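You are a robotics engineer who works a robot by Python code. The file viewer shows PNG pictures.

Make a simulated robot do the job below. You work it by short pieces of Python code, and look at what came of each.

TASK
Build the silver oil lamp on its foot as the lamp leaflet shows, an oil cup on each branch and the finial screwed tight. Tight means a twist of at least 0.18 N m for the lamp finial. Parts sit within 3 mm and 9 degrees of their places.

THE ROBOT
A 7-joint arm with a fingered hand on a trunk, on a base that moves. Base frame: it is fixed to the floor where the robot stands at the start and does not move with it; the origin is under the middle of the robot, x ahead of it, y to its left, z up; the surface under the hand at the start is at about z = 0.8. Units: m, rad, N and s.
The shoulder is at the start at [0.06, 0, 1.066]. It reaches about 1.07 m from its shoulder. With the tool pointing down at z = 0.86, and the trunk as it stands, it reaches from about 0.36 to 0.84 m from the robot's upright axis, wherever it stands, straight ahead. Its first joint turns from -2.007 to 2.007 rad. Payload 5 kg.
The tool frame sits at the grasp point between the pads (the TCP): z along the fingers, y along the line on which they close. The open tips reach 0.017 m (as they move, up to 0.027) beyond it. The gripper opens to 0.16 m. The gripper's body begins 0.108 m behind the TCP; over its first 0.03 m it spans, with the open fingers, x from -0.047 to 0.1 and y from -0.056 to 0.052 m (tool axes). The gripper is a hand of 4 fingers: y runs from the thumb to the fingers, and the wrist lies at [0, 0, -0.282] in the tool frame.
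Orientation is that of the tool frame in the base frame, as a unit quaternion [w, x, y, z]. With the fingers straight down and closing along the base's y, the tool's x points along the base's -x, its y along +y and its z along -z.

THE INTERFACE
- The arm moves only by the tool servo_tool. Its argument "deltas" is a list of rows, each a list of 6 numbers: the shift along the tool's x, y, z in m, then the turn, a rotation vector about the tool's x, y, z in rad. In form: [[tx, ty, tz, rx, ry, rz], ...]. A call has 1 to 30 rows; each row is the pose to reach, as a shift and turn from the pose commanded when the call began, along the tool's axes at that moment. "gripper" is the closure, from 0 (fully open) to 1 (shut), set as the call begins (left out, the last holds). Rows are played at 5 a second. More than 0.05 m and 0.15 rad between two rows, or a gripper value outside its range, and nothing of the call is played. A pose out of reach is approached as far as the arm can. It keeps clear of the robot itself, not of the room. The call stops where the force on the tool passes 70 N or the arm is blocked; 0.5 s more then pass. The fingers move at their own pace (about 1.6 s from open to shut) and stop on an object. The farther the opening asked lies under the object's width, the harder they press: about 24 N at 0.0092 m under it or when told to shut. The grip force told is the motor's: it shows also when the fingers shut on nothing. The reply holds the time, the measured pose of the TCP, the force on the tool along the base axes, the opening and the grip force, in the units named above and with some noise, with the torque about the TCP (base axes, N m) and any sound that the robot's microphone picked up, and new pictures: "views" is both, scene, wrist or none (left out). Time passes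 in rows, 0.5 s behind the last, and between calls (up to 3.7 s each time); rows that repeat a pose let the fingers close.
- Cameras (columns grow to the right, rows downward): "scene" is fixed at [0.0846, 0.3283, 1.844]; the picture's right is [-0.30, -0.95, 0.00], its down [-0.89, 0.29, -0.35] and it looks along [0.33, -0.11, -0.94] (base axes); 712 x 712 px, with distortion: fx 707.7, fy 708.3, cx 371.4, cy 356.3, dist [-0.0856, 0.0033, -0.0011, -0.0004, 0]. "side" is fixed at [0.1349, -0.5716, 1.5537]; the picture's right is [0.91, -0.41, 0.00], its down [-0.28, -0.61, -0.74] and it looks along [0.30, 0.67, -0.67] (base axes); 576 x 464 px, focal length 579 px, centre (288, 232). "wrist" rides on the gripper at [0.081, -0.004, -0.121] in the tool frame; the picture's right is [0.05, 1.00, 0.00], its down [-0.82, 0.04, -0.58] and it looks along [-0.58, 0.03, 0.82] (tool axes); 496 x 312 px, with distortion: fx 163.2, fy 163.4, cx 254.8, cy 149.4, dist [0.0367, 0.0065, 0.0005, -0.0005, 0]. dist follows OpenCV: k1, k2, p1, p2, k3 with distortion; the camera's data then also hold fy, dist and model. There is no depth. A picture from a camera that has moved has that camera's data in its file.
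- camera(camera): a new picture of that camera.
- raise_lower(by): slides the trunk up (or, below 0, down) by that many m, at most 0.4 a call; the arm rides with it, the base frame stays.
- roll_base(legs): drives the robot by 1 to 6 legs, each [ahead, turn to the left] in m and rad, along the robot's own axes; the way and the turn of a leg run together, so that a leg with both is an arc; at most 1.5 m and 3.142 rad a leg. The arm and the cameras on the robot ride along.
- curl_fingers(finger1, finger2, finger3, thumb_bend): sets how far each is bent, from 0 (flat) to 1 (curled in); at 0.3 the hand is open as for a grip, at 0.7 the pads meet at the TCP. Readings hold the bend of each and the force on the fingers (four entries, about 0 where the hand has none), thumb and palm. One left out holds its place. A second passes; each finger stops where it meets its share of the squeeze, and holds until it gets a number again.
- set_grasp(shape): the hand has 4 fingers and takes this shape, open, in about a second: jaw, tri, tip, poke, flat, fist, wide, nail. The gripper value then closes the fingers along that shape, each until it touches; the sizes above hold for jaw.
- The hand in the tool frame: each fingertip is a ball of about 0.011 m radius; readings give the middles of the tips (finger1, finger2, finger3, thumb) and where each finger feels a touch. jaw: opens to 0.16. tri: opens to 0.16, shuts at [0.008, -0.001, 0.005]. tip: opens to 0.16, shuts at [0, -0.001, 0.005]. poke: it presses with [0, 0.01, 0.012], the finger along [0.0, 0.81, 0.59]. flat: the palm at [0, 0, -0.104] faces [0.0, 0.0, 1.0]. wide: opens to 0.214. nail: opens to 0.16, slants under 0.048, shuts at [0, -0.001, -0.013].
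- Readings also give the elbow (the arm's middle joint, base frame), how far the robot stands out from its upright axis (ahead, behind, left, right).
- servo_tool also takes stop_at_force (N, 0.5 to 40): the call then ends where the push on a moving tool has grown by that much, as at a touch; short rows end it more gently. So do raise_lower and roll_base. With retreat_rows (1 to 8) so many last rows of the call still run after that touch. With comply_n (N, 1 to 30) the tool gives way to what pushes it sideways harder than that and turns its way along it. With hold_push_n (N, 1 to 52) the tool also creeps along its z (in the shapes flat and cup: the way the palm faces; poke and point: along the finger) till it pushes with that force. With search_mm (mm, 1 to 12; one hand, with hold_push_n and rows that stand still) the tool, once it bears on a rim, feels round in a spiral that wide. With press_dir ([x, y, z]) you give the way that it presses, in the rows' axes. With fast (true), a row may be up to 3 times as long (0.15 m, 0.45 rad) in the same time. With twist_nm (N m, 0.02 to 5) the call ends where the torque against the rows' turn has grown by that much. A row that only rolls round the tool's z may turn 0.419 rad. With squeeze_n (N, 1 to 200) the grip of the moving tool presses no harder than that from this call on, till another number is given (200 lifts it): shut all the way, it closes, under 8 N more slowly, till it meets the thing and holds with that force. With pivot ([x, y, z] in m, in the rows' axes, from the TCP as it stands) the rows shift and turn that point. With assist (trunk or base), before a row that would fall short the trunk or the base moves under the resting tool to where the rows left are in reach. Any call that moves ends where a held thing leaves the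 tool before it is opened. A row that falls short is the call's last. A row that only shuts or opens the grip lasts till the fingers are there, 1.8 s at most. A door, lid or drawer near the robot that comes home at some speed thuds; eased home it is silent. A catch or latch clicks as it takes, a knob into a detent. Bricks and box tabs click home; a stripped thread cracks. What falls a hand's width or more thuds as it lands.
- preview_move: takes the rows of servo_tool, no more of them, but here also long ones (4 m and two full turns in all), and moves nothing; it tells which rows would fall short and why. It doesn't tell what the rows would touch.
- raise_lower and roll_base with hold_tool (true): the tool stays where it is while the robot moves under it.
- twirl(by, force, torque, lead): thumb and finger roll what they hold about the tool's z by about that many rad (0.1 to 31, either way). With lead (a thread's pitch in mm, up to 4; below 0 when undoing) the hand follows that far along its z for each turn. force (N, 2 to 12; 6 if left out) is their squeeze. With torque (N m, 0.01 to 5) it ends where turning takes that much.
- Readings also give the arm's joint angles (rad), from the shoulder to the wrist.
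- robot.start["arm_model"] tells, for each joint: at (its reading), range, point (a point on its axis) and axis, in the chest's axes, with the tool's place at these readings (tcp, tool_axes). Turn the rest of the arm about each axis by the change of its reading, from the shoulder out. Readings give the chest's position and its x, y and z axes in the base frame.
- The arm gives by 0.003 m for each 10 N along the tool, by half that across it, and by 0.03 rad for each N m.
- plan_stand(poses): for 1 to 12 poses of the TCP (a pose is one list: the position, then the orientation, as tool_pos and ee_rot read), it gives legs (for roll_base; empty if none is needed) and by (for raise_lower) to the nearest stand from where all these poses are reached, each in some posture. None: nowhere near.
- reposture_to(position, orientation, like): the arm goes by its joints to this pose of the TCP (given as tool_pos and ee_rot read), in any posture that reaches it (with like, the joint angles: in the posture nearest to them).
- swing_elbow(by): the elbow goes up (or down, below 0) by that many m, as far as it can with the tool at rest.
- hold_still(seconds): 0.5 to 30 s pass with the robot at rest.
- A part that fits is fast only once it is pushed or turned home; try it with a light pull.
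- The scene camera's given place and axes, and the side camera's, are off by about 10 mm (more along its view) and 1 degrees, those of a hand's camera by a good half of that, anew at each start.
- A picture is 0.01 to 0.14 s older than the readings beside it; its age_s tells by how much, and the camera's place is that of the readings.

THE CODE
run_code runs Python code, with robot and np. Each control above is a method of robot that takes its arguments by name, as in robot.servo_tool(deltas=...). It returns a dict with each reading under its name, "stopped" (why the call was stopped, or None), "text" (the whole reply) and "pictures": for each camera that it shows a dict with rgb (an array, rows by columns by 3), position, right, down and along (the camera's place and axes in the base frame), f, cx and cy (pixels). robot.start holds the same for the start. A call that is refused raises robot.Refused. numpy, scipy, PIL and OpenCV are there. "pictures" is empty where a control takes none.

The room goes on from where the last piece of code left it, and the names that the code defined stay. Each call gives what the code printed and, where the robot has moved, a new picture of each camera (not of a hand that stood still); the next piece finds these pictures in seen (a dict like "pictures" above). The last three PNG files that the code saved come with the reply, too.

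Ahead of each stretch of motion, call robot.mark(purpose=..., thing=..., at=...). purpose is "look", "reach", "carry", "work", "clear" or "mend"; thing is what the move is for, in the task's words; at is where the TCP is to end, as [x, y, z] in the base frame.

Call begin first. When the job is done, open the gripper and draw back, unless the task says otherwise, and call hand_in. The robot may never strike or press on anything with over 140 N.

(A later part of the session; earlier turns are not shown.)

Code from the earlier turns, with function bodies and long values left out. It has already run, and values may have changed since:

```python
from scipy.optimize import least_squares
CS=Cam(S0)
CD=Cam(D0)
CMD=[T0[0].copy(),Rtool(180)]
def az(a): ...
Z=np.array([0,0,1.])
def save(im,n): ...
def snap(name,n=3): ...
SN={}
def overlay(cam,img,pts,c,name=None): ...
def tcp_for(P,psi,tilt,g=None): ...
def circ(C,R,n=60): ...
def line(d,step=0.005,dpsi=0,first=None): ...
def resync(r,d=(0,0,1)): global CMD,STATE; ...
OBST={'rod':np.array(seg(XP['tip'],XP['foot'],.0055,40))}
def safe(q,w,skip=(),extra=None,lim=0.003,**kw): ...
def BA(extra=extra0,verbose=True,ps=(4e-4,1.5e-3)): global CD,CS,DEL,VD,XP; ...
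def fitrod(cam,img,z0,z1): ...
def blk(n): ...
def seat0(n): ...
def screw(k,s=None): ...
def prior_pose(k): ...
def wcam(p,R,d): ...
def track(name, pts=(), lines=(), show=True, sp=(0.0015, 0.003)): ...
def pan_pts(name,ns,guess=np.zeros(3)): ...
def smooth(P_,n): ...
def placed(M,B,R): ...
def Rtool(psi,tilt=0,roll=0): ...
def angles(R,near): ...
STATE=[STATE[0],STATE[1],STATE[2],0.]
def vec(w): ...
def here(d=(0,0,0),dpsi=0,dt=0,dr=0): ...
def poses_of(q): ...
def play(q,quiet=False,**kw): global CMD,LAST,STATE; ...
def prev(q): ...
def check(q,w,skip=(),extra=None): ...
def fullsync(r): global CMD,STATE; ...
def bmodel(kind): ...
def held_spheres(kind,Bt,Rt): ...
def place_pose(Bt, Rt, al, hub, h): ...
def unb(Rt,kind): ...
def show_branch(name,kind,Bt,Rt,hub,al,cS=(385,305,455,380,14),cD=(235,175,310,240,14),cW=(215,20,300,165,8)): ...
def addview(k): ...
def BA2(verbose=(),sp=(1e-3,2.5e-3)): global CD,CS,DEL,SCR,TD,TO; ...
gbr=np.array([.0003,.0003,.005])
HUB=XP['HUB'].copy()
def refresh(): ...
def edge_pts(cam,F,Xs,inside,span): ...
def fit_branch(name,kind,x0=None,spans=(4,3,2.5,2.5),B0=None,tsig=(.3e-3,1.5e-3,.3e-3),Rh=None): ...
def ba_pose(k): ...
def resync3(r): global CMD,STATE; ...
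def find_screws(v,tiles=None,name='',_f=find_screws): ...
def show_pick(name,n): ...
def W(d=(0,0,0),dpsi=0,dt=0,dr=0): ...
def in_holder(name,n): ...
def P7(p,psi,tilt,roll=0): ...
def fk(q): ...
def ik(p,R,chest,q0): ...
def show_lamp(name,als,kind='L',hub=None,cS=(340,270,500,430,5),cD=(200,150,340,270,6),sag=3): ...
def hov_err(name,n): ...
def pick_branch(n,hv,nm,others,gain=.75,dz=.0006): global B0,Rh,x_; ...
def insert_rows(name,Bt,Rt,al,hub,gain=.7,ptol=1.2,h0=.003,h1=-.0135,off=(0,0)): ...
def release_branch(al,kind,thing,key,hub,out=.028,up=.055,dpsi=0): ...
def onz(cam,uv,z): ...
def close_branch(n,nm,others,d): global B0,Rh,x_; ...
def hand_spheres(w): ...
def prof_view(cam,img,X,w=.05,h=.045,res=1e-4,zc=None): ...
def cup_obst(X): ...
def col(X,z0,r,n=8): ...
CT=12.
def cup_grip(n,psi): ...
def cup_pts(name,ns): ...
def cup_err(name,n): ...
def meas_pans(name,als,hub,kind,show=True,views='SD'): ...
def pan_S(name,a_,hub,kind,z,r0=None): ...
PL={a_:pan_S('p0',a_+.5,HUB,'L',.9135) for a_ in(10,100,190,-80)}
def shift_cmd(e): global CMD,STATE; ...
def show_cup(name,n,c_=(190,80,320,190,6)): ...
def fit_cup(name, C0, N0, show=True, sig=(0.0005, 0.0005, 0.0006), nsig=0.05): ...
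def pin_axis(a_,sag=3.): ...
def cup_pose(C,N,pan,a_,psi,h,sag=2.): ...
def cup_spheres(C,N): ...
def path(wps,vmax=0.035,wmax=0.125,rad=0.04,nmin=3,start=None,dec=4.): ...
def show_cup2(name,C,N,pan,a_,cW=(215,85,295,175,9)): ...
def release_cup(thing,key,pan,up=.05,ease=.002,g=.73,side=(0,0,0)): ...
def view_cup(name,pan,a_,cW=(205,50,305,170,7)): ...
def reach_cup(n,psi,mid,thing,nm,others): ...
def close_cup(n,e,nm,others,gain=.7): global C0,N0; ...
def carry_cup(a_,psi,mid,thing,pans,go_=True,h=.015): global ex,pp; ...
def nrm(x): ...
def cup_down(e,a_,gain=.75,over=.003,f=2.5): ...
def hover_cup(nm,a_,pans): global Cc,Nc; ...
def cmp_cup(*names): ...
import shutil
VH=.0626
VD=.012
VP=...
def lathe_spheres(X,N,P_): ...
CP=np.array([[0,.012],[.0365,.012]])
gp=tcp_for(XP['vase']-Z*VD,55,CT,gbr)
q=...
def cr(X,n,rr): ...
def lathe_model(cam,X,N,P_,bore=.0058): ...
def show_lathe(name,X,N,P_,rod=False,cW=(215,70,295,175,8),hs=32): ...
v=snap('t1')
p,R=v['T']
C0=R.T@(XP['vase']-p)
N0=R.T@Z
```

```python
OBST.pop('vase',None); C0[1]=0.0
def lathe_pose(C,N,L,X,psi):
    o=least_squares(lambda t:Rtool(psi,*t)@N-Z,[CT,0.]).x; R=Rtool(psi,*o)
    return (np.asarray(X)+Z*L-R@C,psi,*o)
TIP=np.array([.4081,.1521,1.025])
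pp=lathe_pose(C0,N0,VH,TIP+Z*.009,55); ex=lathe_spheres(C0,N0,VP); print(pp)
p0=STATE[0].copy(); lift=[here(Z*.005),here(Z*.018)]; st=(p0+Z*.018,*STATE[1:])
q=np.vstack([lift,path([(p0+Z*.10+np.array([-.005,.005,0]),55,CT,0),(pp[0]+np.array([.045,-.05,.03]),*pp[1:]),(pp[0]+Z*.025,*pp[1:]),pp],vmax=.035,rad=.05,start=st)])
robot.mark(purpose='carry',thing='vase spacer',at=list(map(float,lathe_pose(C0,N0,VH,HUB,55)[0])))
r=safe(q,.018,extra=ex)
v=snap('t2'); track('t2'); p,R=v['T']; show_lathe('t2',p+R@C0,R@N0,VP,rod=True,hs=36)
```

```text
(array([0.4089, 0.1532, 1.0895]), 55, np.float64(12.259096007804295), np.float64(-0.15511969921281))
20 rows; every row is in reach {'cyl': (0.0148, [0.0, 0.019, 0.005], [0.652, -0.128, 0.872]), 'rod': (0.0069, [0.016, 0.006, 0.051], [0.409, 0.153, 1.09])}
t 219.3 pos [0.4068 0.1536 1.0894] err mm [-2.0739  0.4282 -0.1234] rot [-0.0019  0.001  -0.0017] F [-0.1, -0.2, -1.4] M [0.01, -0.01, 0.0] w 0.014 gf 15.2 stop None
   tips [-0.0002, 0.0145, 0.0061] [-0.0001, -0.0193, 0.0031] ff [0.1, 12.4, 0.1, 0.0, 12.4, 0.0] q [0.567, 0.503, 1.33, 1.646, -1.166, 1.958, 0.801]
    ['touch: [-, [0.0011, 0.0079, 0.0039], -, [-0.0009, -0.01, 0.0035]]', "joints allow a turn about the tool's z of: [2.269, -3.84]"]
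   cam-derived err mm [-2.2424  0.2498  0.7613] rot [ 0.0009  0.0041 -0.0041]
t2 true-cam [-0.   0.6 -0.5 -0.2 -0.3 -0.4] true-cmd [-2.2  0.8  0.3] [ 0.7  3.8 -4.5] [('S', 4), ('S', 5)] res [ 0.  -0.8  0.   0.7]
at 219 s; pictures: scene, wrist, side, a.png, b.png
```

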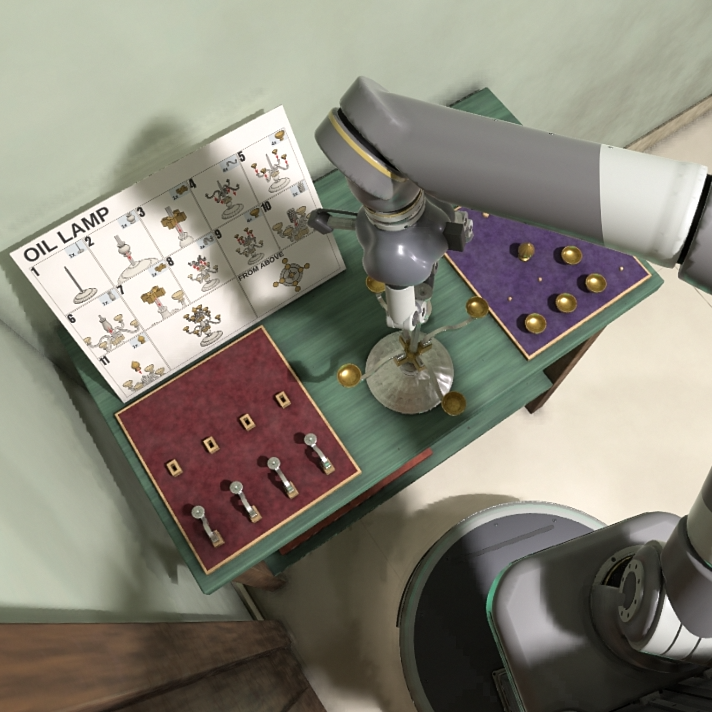

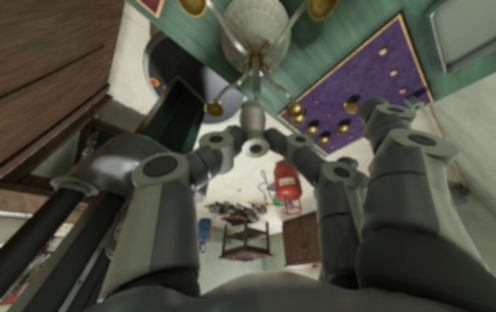

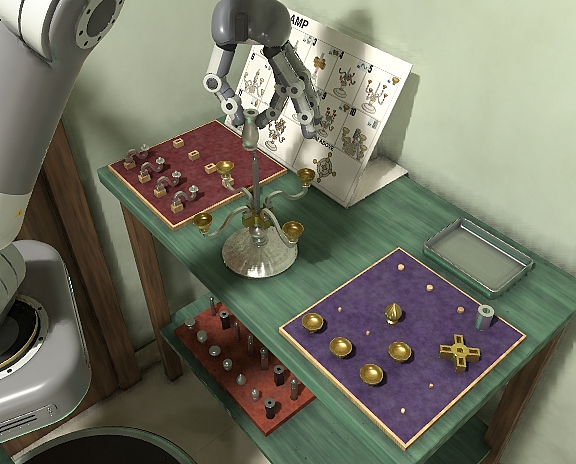

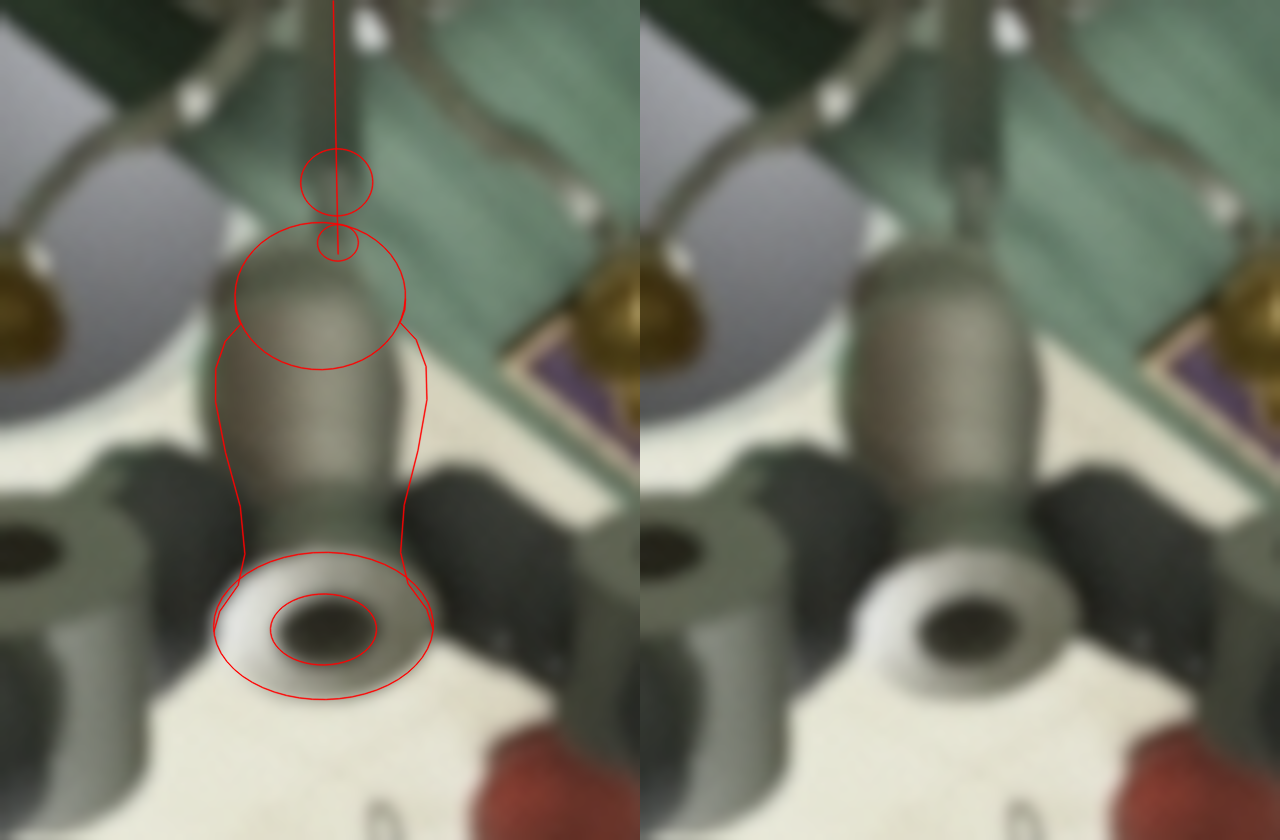

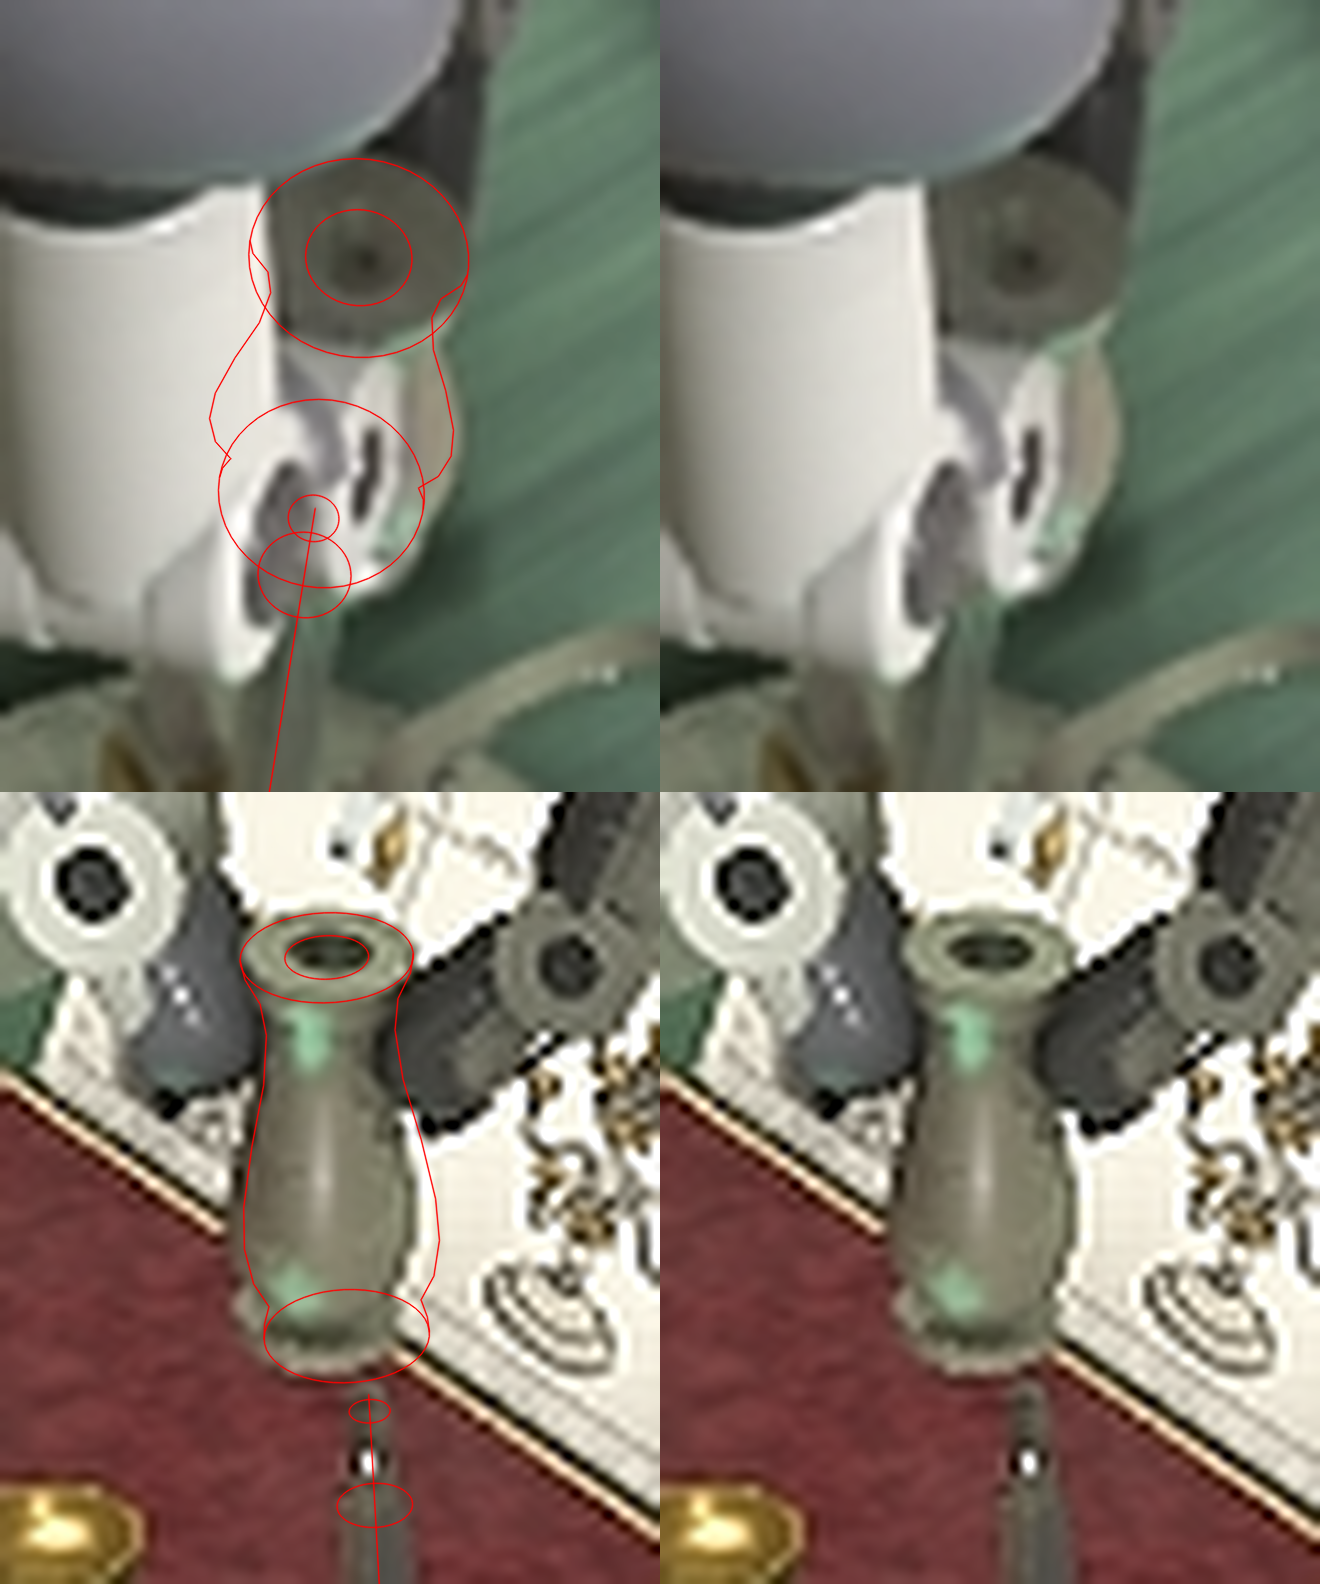

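```python
def sil(cam,X,N,P_,t):
    # true outline points of a turned body at depths t below its top
    rr=np.interp(t,P_[:,0],P_[:,1]); dr=(np.interp(t+.002,P_[:,0],P_[:,1])-np.interp(t-.002,P_[:,0],P_[:,1]))/.004; out=[]
    for sg in(1,-1):
        o=[]
        for ti,ri,di in zip(t,rr,dr):
            c=X-N*ti; d=cam.t-c; h=d@N; e1=d-h*N; D_=np.linalg.norm(e1); e1/=D_; e2=np.cross(N,e1)
            cs=np.clip((ri-di*h)/D_,-.95,.95); o.append(c+ri*(cs*e1+sg*np.sqrt(1-cs*cs)*e2))
        out.append(np.array(o))
    return out
def arc(cam,X,N,rr,a0,a1,n=30):
    d=cam.t-X; e1=d-(d@N)*N; e1/=np.linalg.norm(e1); e2=np.cross(N,e1); a=np.radians(np.linspace(a0,a1,n))
    return X+rr*(np.cos(a)[:,None]*e1+np.sin(a)[:,None]*e2)
def fit_lathe(name,X0,N0,P_,spec,spans=(3,2,1.6),bore=.0056,sig=(2e-3,2e-3,1e-3),wsig=.6):
    v=SN[name]; cams={'S':CS,'D':CD,'W':v['cw']}; L=P_[-1,0]
    def pose(x): N=N0+np.array([x[3],x[4],0]); return X0+x[:3],N/np.linalg.norm(N)
    def curves(cn,x):
        X,N=pose(x); cam=cams[cn]; out=[]
        for it in spec[cn]:
            if it[0]=='top': out.append((arc(cam,X,N,P_[0,1],*it[1:]),X))
            if it[0]=='bore': out.append((arc(cam,X,N,bore,*it[1:]),X))
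            if it[0]=='bot': out.append((arc(cam,X-N*L,N,P_[-1,1],*it[1:]),X-N*L))
            if it[0]=='side':
                t=np.linspace(it[2],it[3],25); out.append((sil(cam,X,N,P_,t)[it[1]],X-N*t[:,None]))
        return out
    x=np.zeros(5); keys=list(spec)
    for sp in spans:
        E={cn:[edge_pts(cams[cn],v[cn]['rgb'],Xs,I,sp) for Xs,I in curves(cn,x)] for cn in keys}
        def f(y):
            r=[]
            for j,cn in enumerate(keys):
                off=y[8:10] if cn=='W' else 0
                for (Xs,I),(e,N,w) in zip(curves(cn,y),E[cn]): r.append(w*(((cams[cn].proj(Xs)+off-e)*N).sum(1)+y[5+j])/.6)
            return np.r_[np.concatenate(r),y[:3]/np.array(sig),y[3:5]/.1,y[5:8]/.2,y[8:10]/wsig*3]
        o=least_squares(f,np.r_[x,0,0,0,0,0],loss='soft_l1',f_scale=.5,x_scale=[1e-3]*3+[.02]*2+[.3]*5); x=o.x[:5]
    X,N=pose(x); print('top',np.round(X,4),'axis deg',np.round(np.degrees(N[:2]),2),'bottom',np.round(X-N*L,4),'bias',np.round(o.x[5:],2),'cost',round(o.cost,1))
    return X,N
p,R=v['T']; Xg=p+R@C0; Ng=R@N0+az(-35)*.075; Ng/=np.linalg.norm(Ng)
spec={'S':[('top',40,180),('side',0,.04,.052),('bot',15,60)],'D':[('top',-180,180),('bore',-180,180),('side',0,.03,.053),('side',1,.03,.053),('bot',-85,85)],'W':[('top',-180,180),('bore',-180,180),('side',0,.03,.052),('side',1,.03,.052),('bot',-70,70)]}
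Xv,Nv=fit_lathe('t2',Xg,Ng,VP,spec); show_lathe('t2',Xv,Nv,VP,rod=True,hs=36)
```

```text
top [0.4064 0.1523 1.0982] axis deg [ 4.21 -0.88] bottom [0.4018 0.1533 1.0358] bias [-0.45 -0.1  -0.33 -0.52 -0.94] cost 73.5
at 219 s; pictures: a.png, b.png
```

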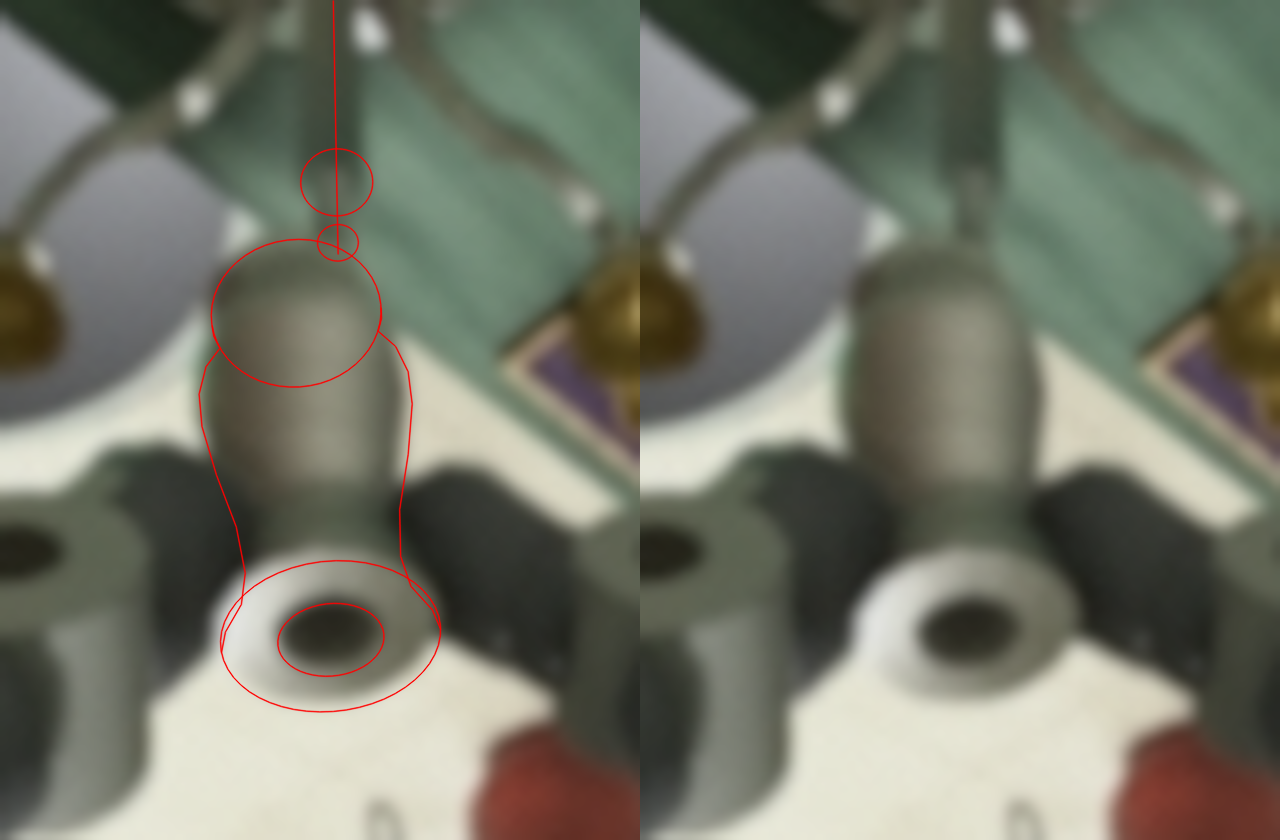

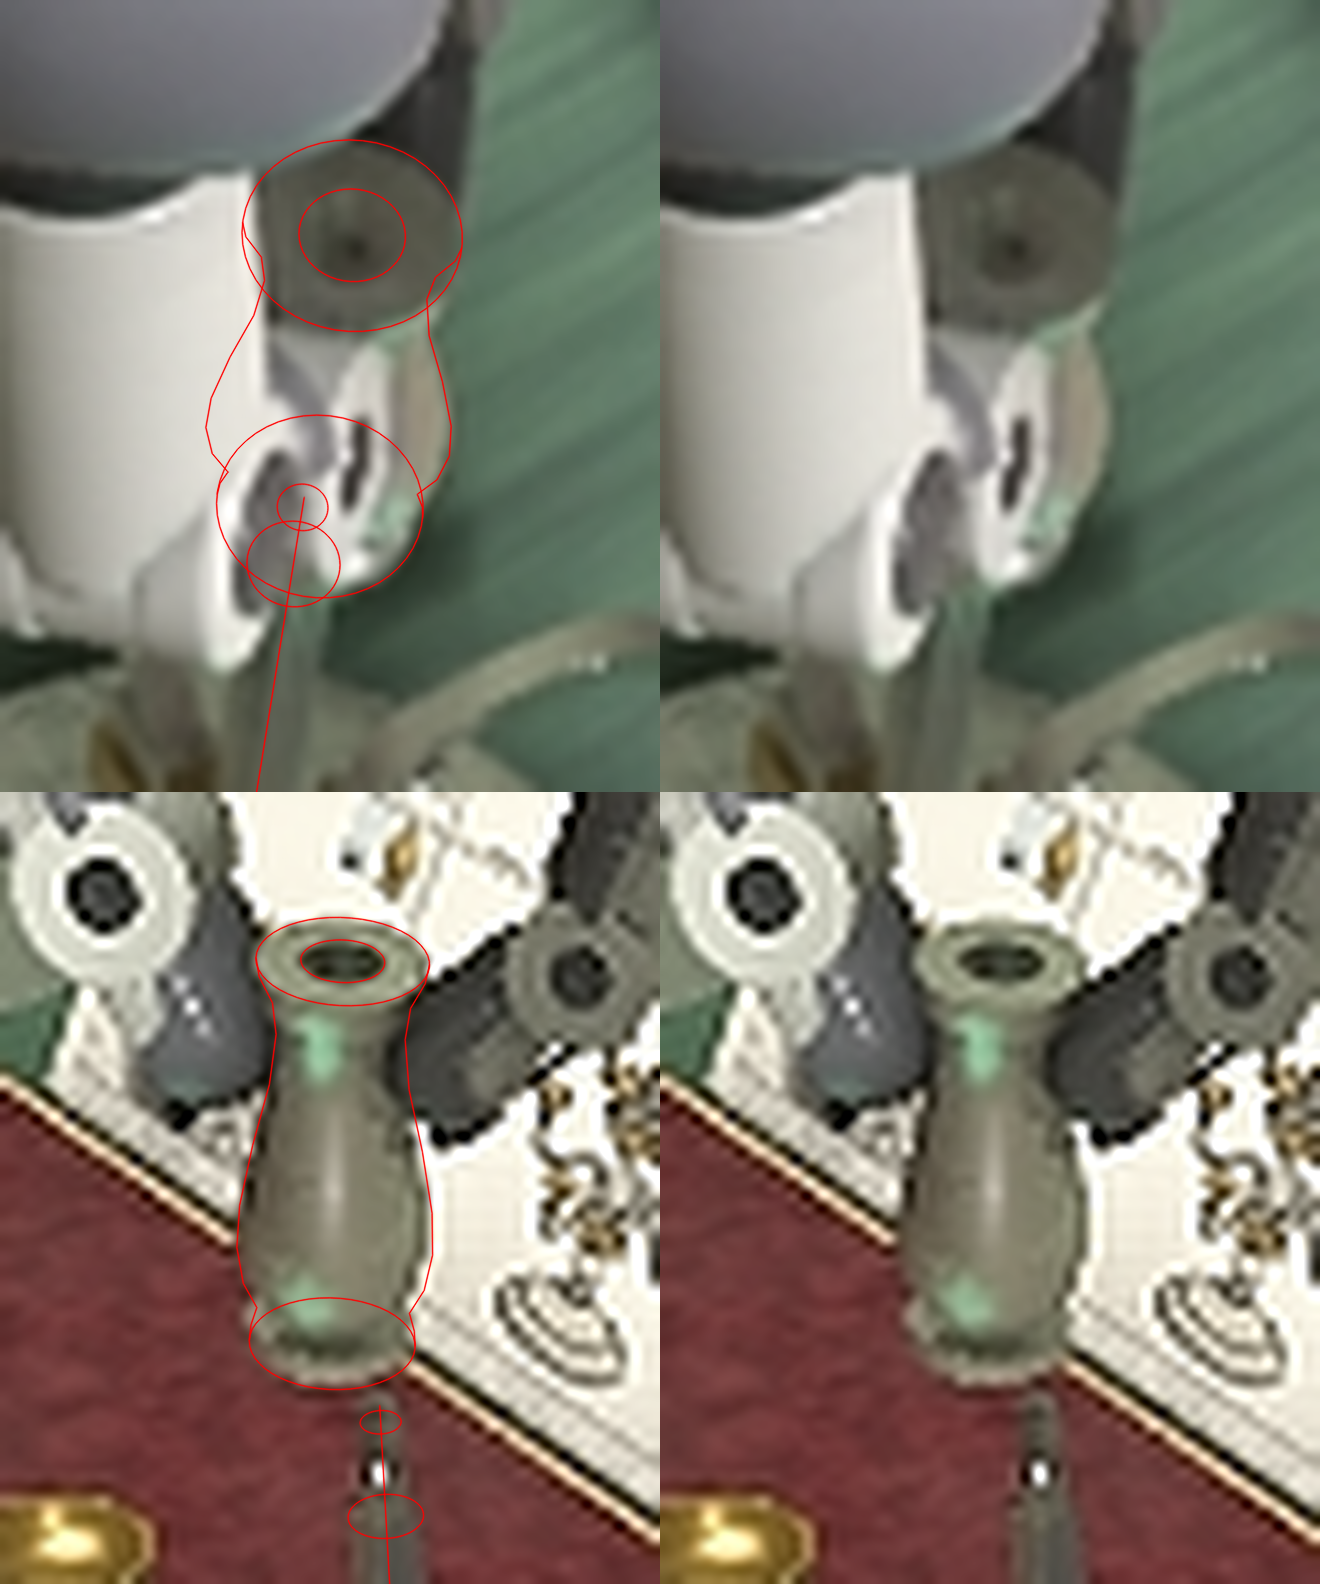

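```python
for k in['l9','t1','t2']:
    print(k,'S',fitrod(CS,SN[k]['S']['rgb'],.96,1.0))
    print(k,'D',fitrod(CD,SN[k]['D']['rgb'],.96,1.0))
M={'rod':np.array([XP['tip'],XP['foot']]),'tipc':circ(XP['tip']-Z*.003,.003),'sq':circ(np.r_[XP['tip'][:2],1.004],.0056)}
save(np.hstack([overlay(CS,SN[k]['S']['rgb'],M,(400,305,435,360,16)) for k in('m5','t1')]+[overlay(CS,SN['t1']['S']['rgb'],{},(400,305,435,360,16))]),'a.png')
```

```text
l9 S az 151.8 edges -5.33 5.32 w 10.65 ctr -0.01 corner -0.66 -> 145.1  sig 0.66 rms 1.5
l9 D az -110.4 edges -5.03 5.23 w 10.26 ctr 0.10 corner -1.78 -> -128.7  sig 1.20 rms 1.9
t1 S az 151.8 edges -3.45 4.88 w 8.33 ctr 0.72 corner -1.46 -> 136.9  sig 0.66 rms 2.6
code36:12: RuntimeWarning: invalid value encountered in arcsin
  return 'az %.1f edges %.2f %.2f w %.2f ctr %.2f corner %.2f -> %.1f  sig %.2f rms %.1f'%(azm,a,b,b-a,(a+b)/2,off,azm+np.degrees(np.arcsin(off/5.66)),sg,np.sqrt(np.mean(o.fun**2)))
t1 D az -110.4 edges -0.37 -2.97 w -2.59 ctr -1.67 corner -7.16 -> nan  sig 0.42 rms 1.4
t2 S az 151.8 edges -6.20 5.76 w 11.96 ctr -0.22 corner -2.71 -> 123.2  sig 0.63 rms 6.5
t2 D az -110.4 edges -4.92 5.20 w 10.13 ctr 0.14 corner -0.79 -> -118.4  sig 1.59 rms 1.7
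at 219 s; pictures: a.png
```

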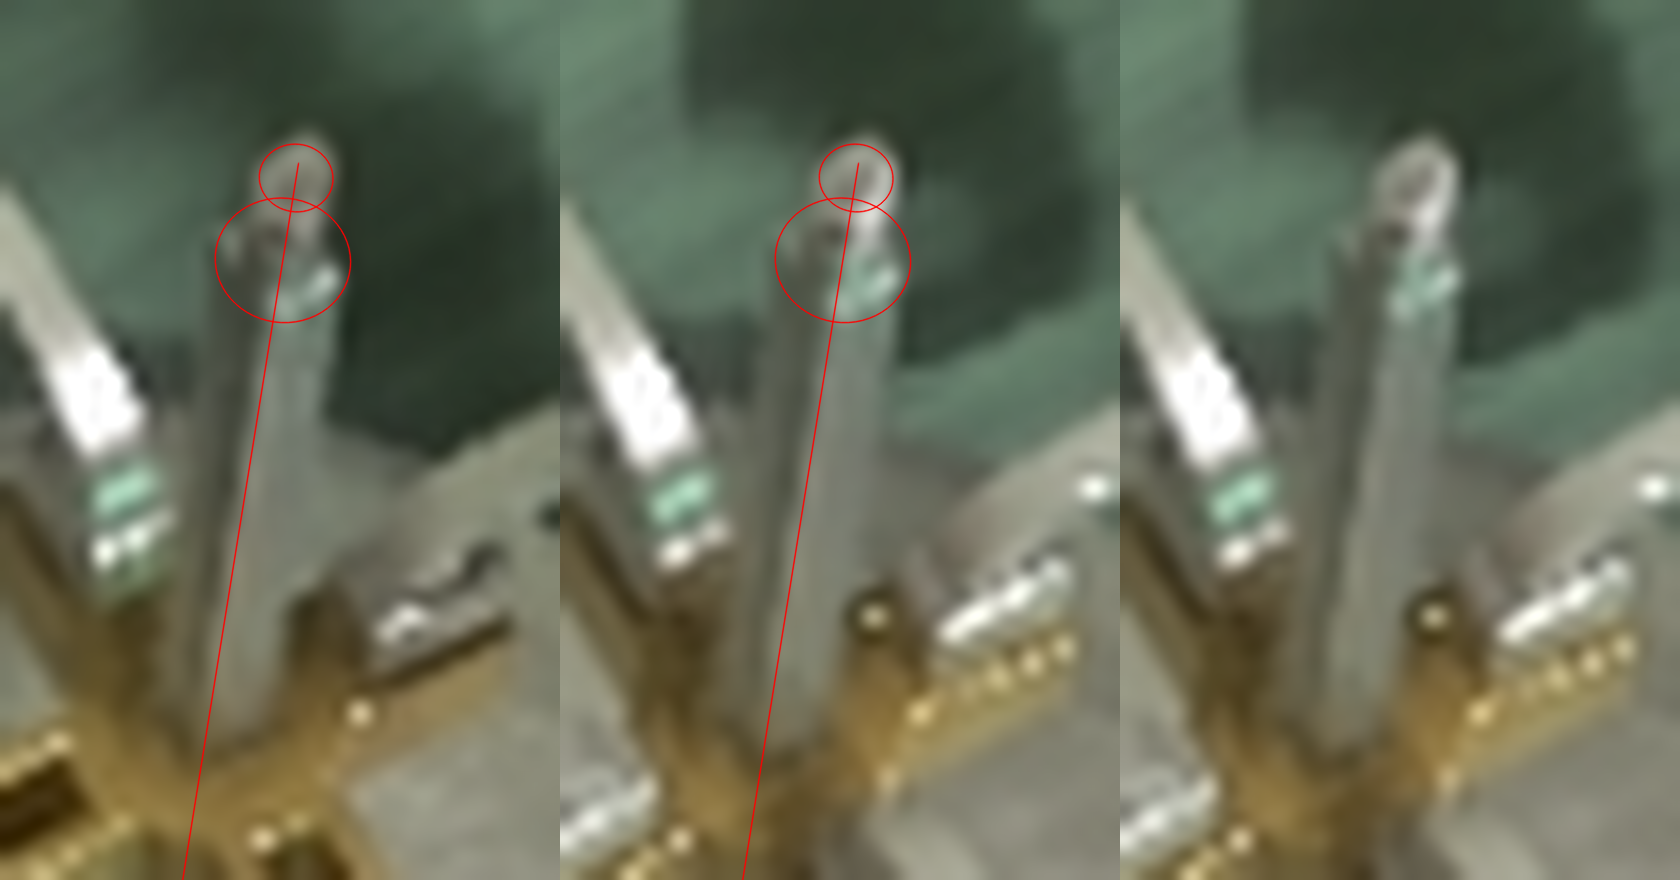

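```python
p,R=SN['t2']['T']; Cv=R.T@(Xv-p); Nv_=R.T@Nv; et=(p-CMD[0])*.65
Rerr=R@CMD[1].T
def lathe_rows(C,N,L,z0,z1,et,psi,step=.005,nlev=3):
    a=lathe_pose(C,N,L,np.r_[TIP[:2],z0],psi); w=np.r_[a[0]-et,a[1:]]; s=here()
    q=[s+(w-s)*f for f in np.linspace(0,1,nlev+1)[1:]**.8]
    n=int(np.ceil((z0-z1)/step)); q+=[w+np.r_[0,0,(z1-z0)*(i+1)/n,0,0,0] for i in range(n)]
    return np.array(q)
q=lathe_rows(Cv,Nv_,VH,1.029,.8965,et,55,step=.0051); print(len(q),here(),q[2],prev(q),check(q[3:],.018,skip=['rod']))
```

```text
29 [ 0.4089  0.1532  1.0895 55.     12.2591 -0.1551] [ 0.4104  0.1531  1.083  55.     10.6409 -3.902 ] every row is in reach {'B2': (0.0148, [0.0, -0.022, 0.005], [0.41, 0.153, 0.951]), 'B1': (0.0133, [0.0, -0.022, 0.005], [0.41, 0.153, 0.951]), 'B0': (0.0162, [0.0, 0.019, 0.005], [0.41, 0.153, 0.951]), 'B3': (0.0176, [0.0, 0.019, 0.005], [0.41, 0.153, 0.951])}
at 219 s; pictures: scene, wrist, side
```

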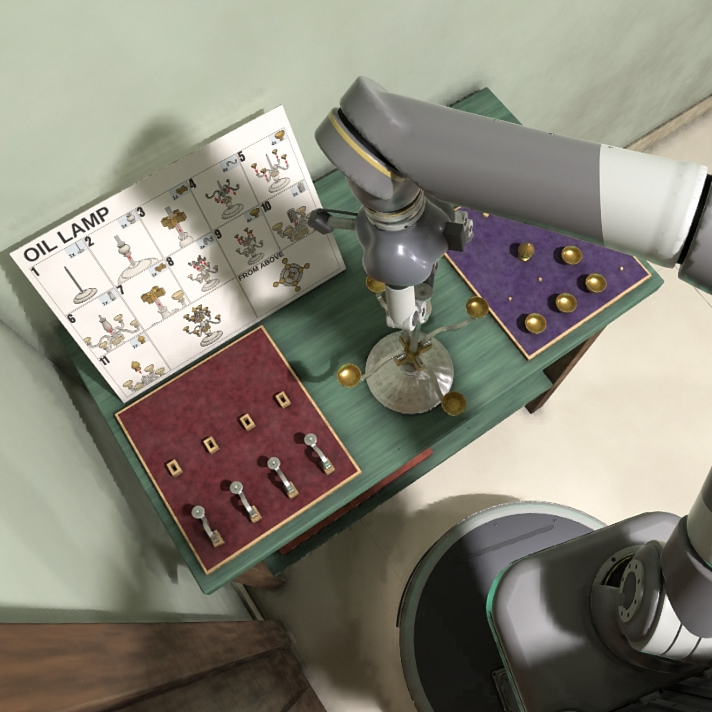

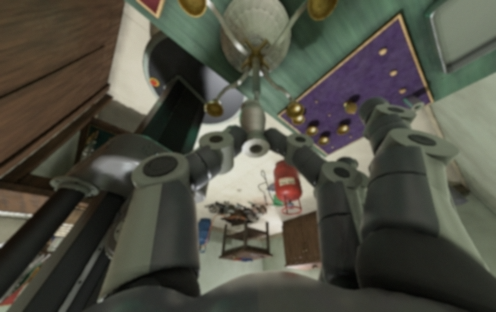

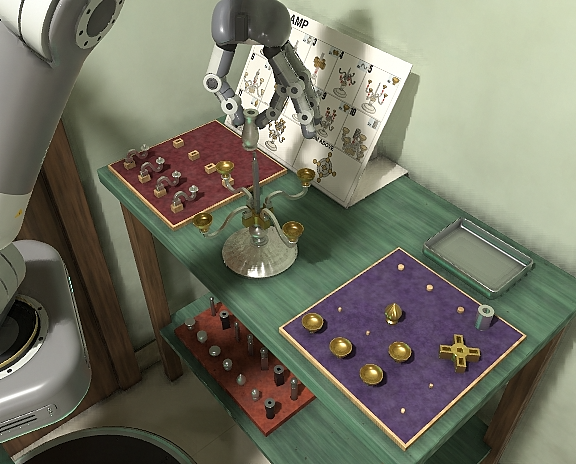

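```python
r=play(q,stop_at_force=4)
if r['stopped']: resync(r)
v=snap('t3'); track('t3'); p,R=v['T']; print('bottom',p+R@(Cv-Nv_*VH)); show_lathe('t3',p+R@Cv,R@Nv_,VP,rod=True,hs=36)
```

```text
t 223.1 pos [0.4091 0.1538 1.0239] err mm [-1.2503  0.6853 73.3607] rot [-0.0007  0.001   0.0033] F [-0.5, -1.6, -1.0] M [0.0, -0.02, 0.02] w 0.0135 gf 15.1 stop stopped in row 17: the force on the tool changed by as much as was asked; the commanded pose now lies on the row's line, as far along as the tool got
   tips [-0.0002, 0.0145, 0.0061] [-0.0001, -0.0193, 0.0031] ff [0.0, 12.5, 0.0, 0.0, 12.7, 0.0] q [0.574, 0.543, 1.325, 1.803, -1.162, 1.717, 1.012]
    ['touch: [-, [0.0008, 0.008, 0.0052], -, [-0.0019, -0.0104, 0.0031]]', "joints allow a turn about the tool's z of: [2.094, -4.014]", "stopped in row 17: the force on the tool changed by as much as was asked; the commanded pose now lies on the row's line, as far along as the tool got"]
   cam-derived err mm [-1.9977 -0.7338 72.9934] rot [0.0009 0.0042 0.002 ]
t3 true-cam [ 0.4  1.1  0.4 -0.3 -0.3  0.2] true-cmd [-1.6  0.3  0.4] [0.6 3.9 2.2] [('S', 4), ('D', 2), ('D', 3), ('D', 4)] res [ 0.  -0.3  0.1  0.9 -0.4 -0.9 -0.   0.3]
bottom [0.4078 0.1519 0.9697]
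at 223 s; pictures: scene, wrist, side, a.png, b.png
```

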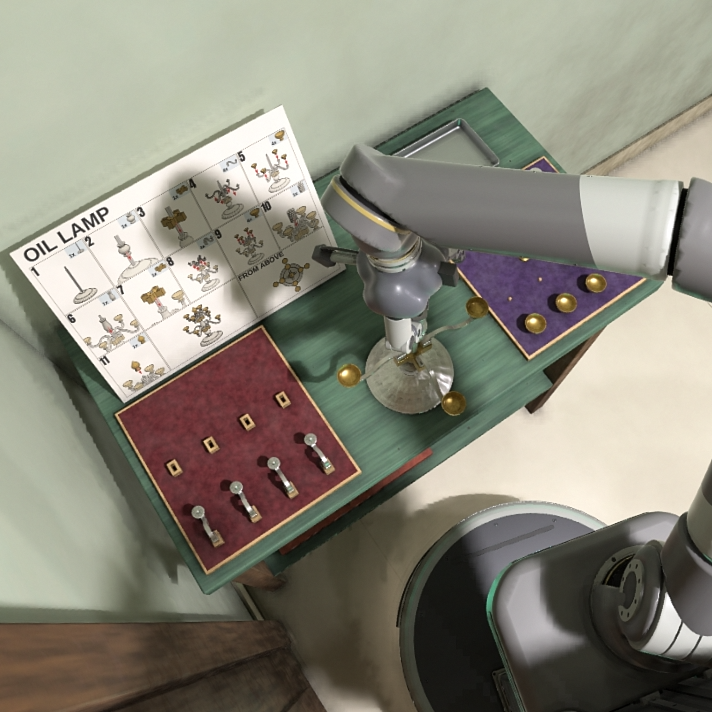

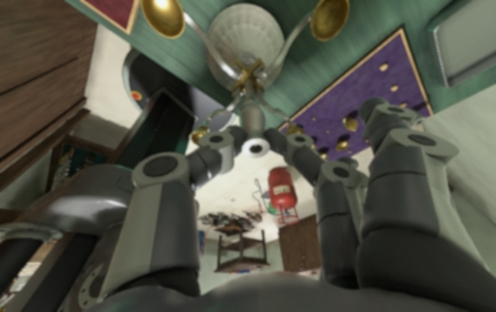

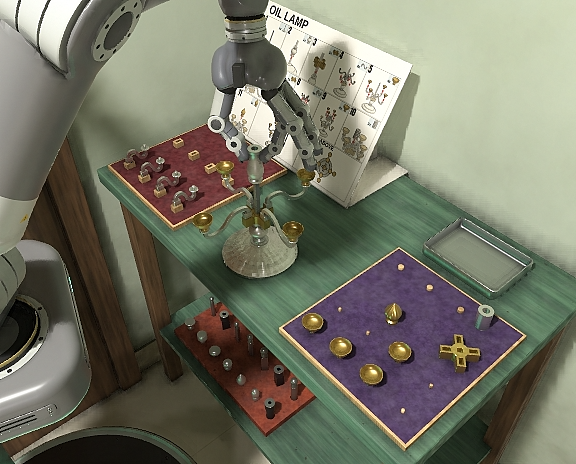

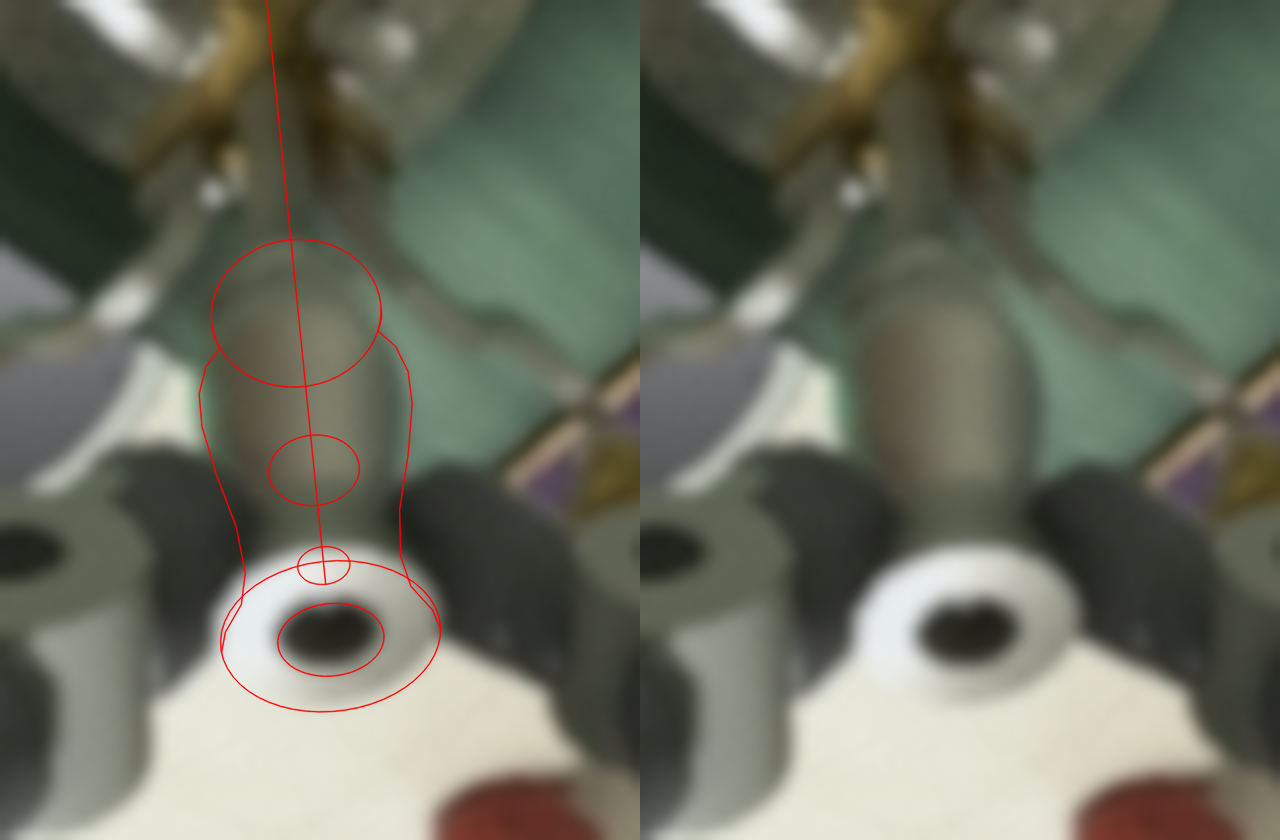

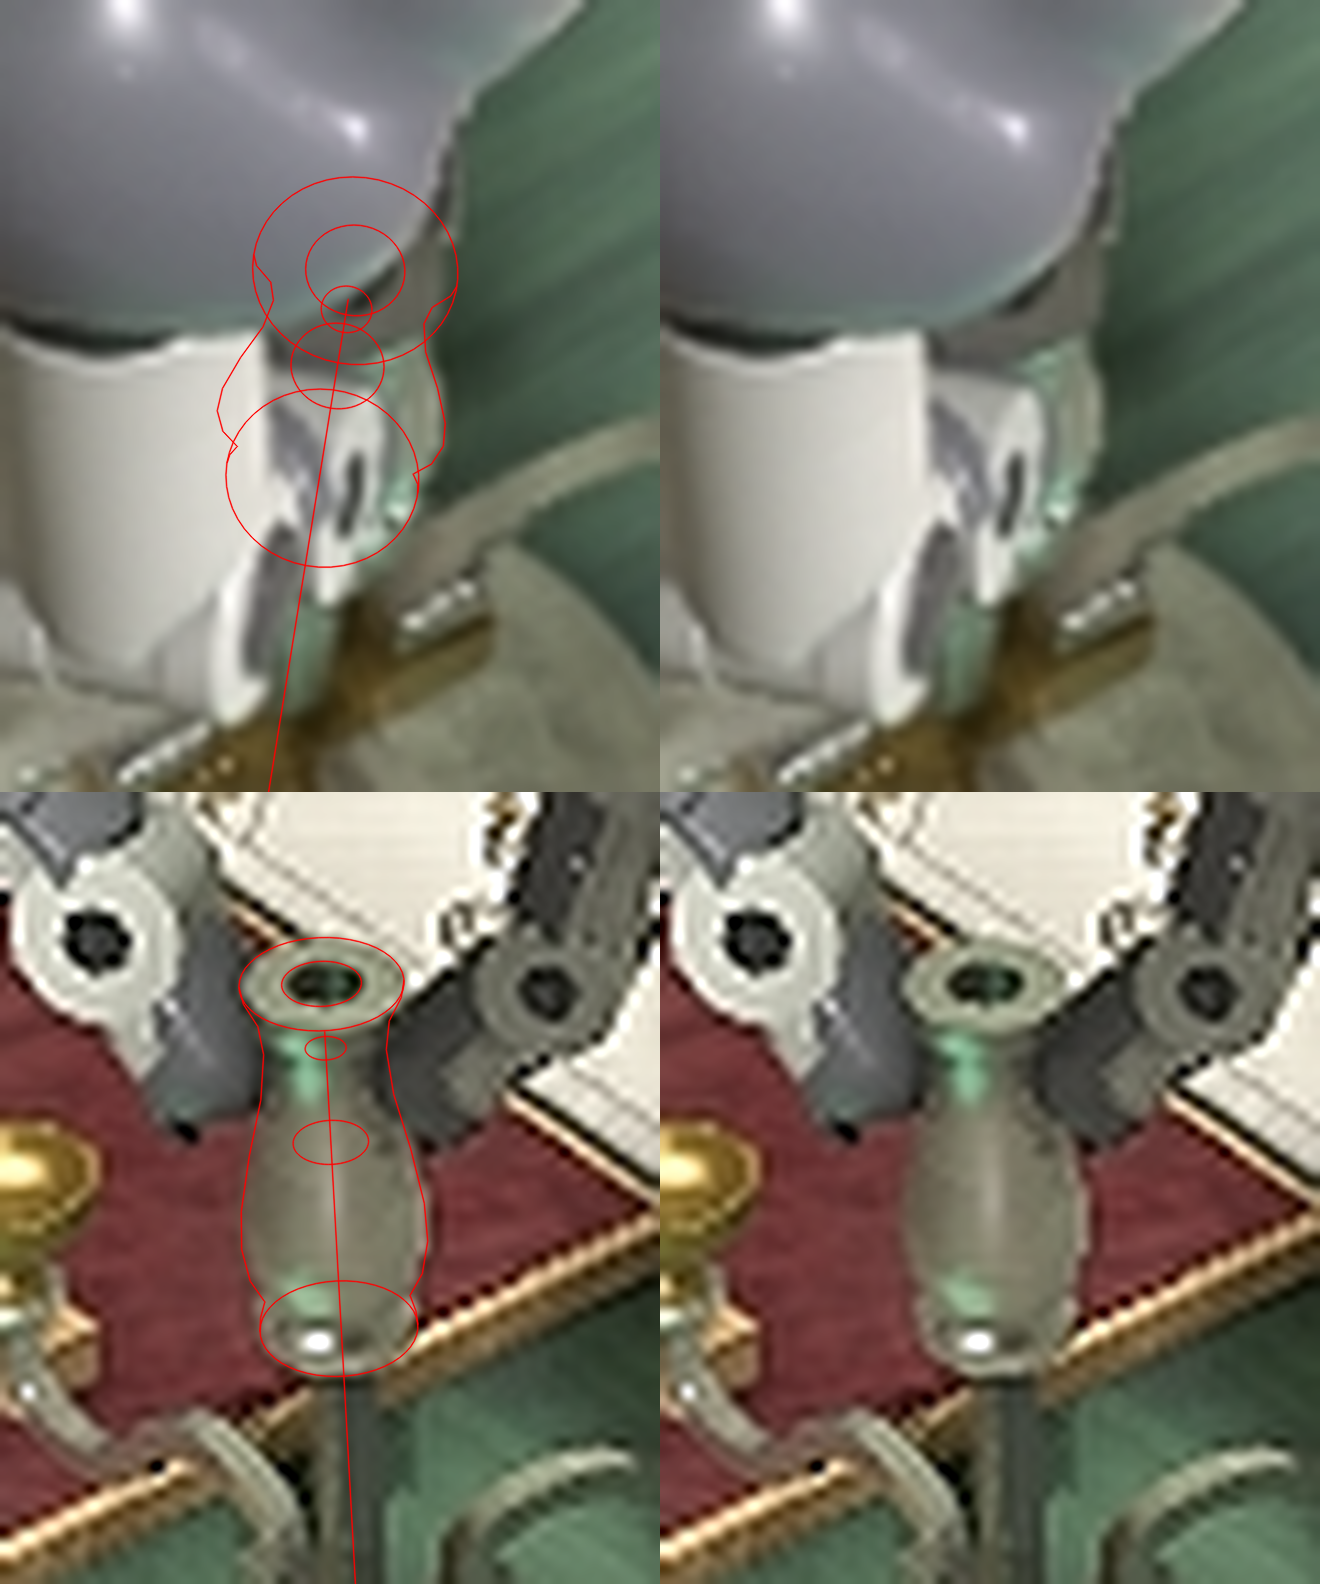

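```python
q=line(-Z*(.9697-.8962),step=.005,first=[0,-.0003,0])
r=play(q,stop_at_force=5)
if r['stopped']: resync(r)
v=snap('t4'); track('t4'); p,R=v['T']; print('bottom',p+R@(Cv-Nv_*VH)); show_lathe('t4',p+R@Cv,R@Nv_,VP,rod=True,hs=36)
```

```text
t 226.9 pos [0.4096 0.1535 0.9515] err mm [-0.7503  0.6853  1.4673] rot [-0.0024  0.0001  0.0034] F [0.1, -0.8, -0.4] M [-0.03, -0.01, 0.04] w 0.0129 gf 14.9 stop stopped in row 15: the force on the tool changed by as much as was asked; the commanded pose now lies on the row's line, as far along as the tool got
   tips [-0.0002, 0.0145, 0.0061] [-0.0001, -0.0193, 0.0031] ff [0.0, 13.3, 0.0, 0.0, 13.1, 0.1] q [0.522, 0.634, 1.251, 1.899, -1.199, 1.562, 1.169]
    ['touch: [-, [-0.0005, 0.0076, 0.0043], -, [-0.0002, -0.0094, 0.002]]', "joints allow a turn about the tool's z of: [1.92, -4.189]", "stopped in row 15: the force on the tool changed by as much as was asked; the commanded pose now lies on the row's line, as far along as the tool got"]
   cam-derived err mm [-2.4841 -0.2289  1.772 ] rot [0.    0.002 0.004]
t4 true-cam [ 0.3  0.8  0.4 -0.2 -0.2 -0. ] true-cmd [-2.2  0.6  0.4] [-0.2  1.9  4. ] [('S', 4), ('D', 2), ('D', 3), ('D', 4)] res [ 0.   0.2  0.6 -0.2 -0.3  0.   0.1  0.2]
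bottom [0.4072 0.1518 0.898 ]
at 227 s; pictures: scene, wrist, side, a.png, b.png
```

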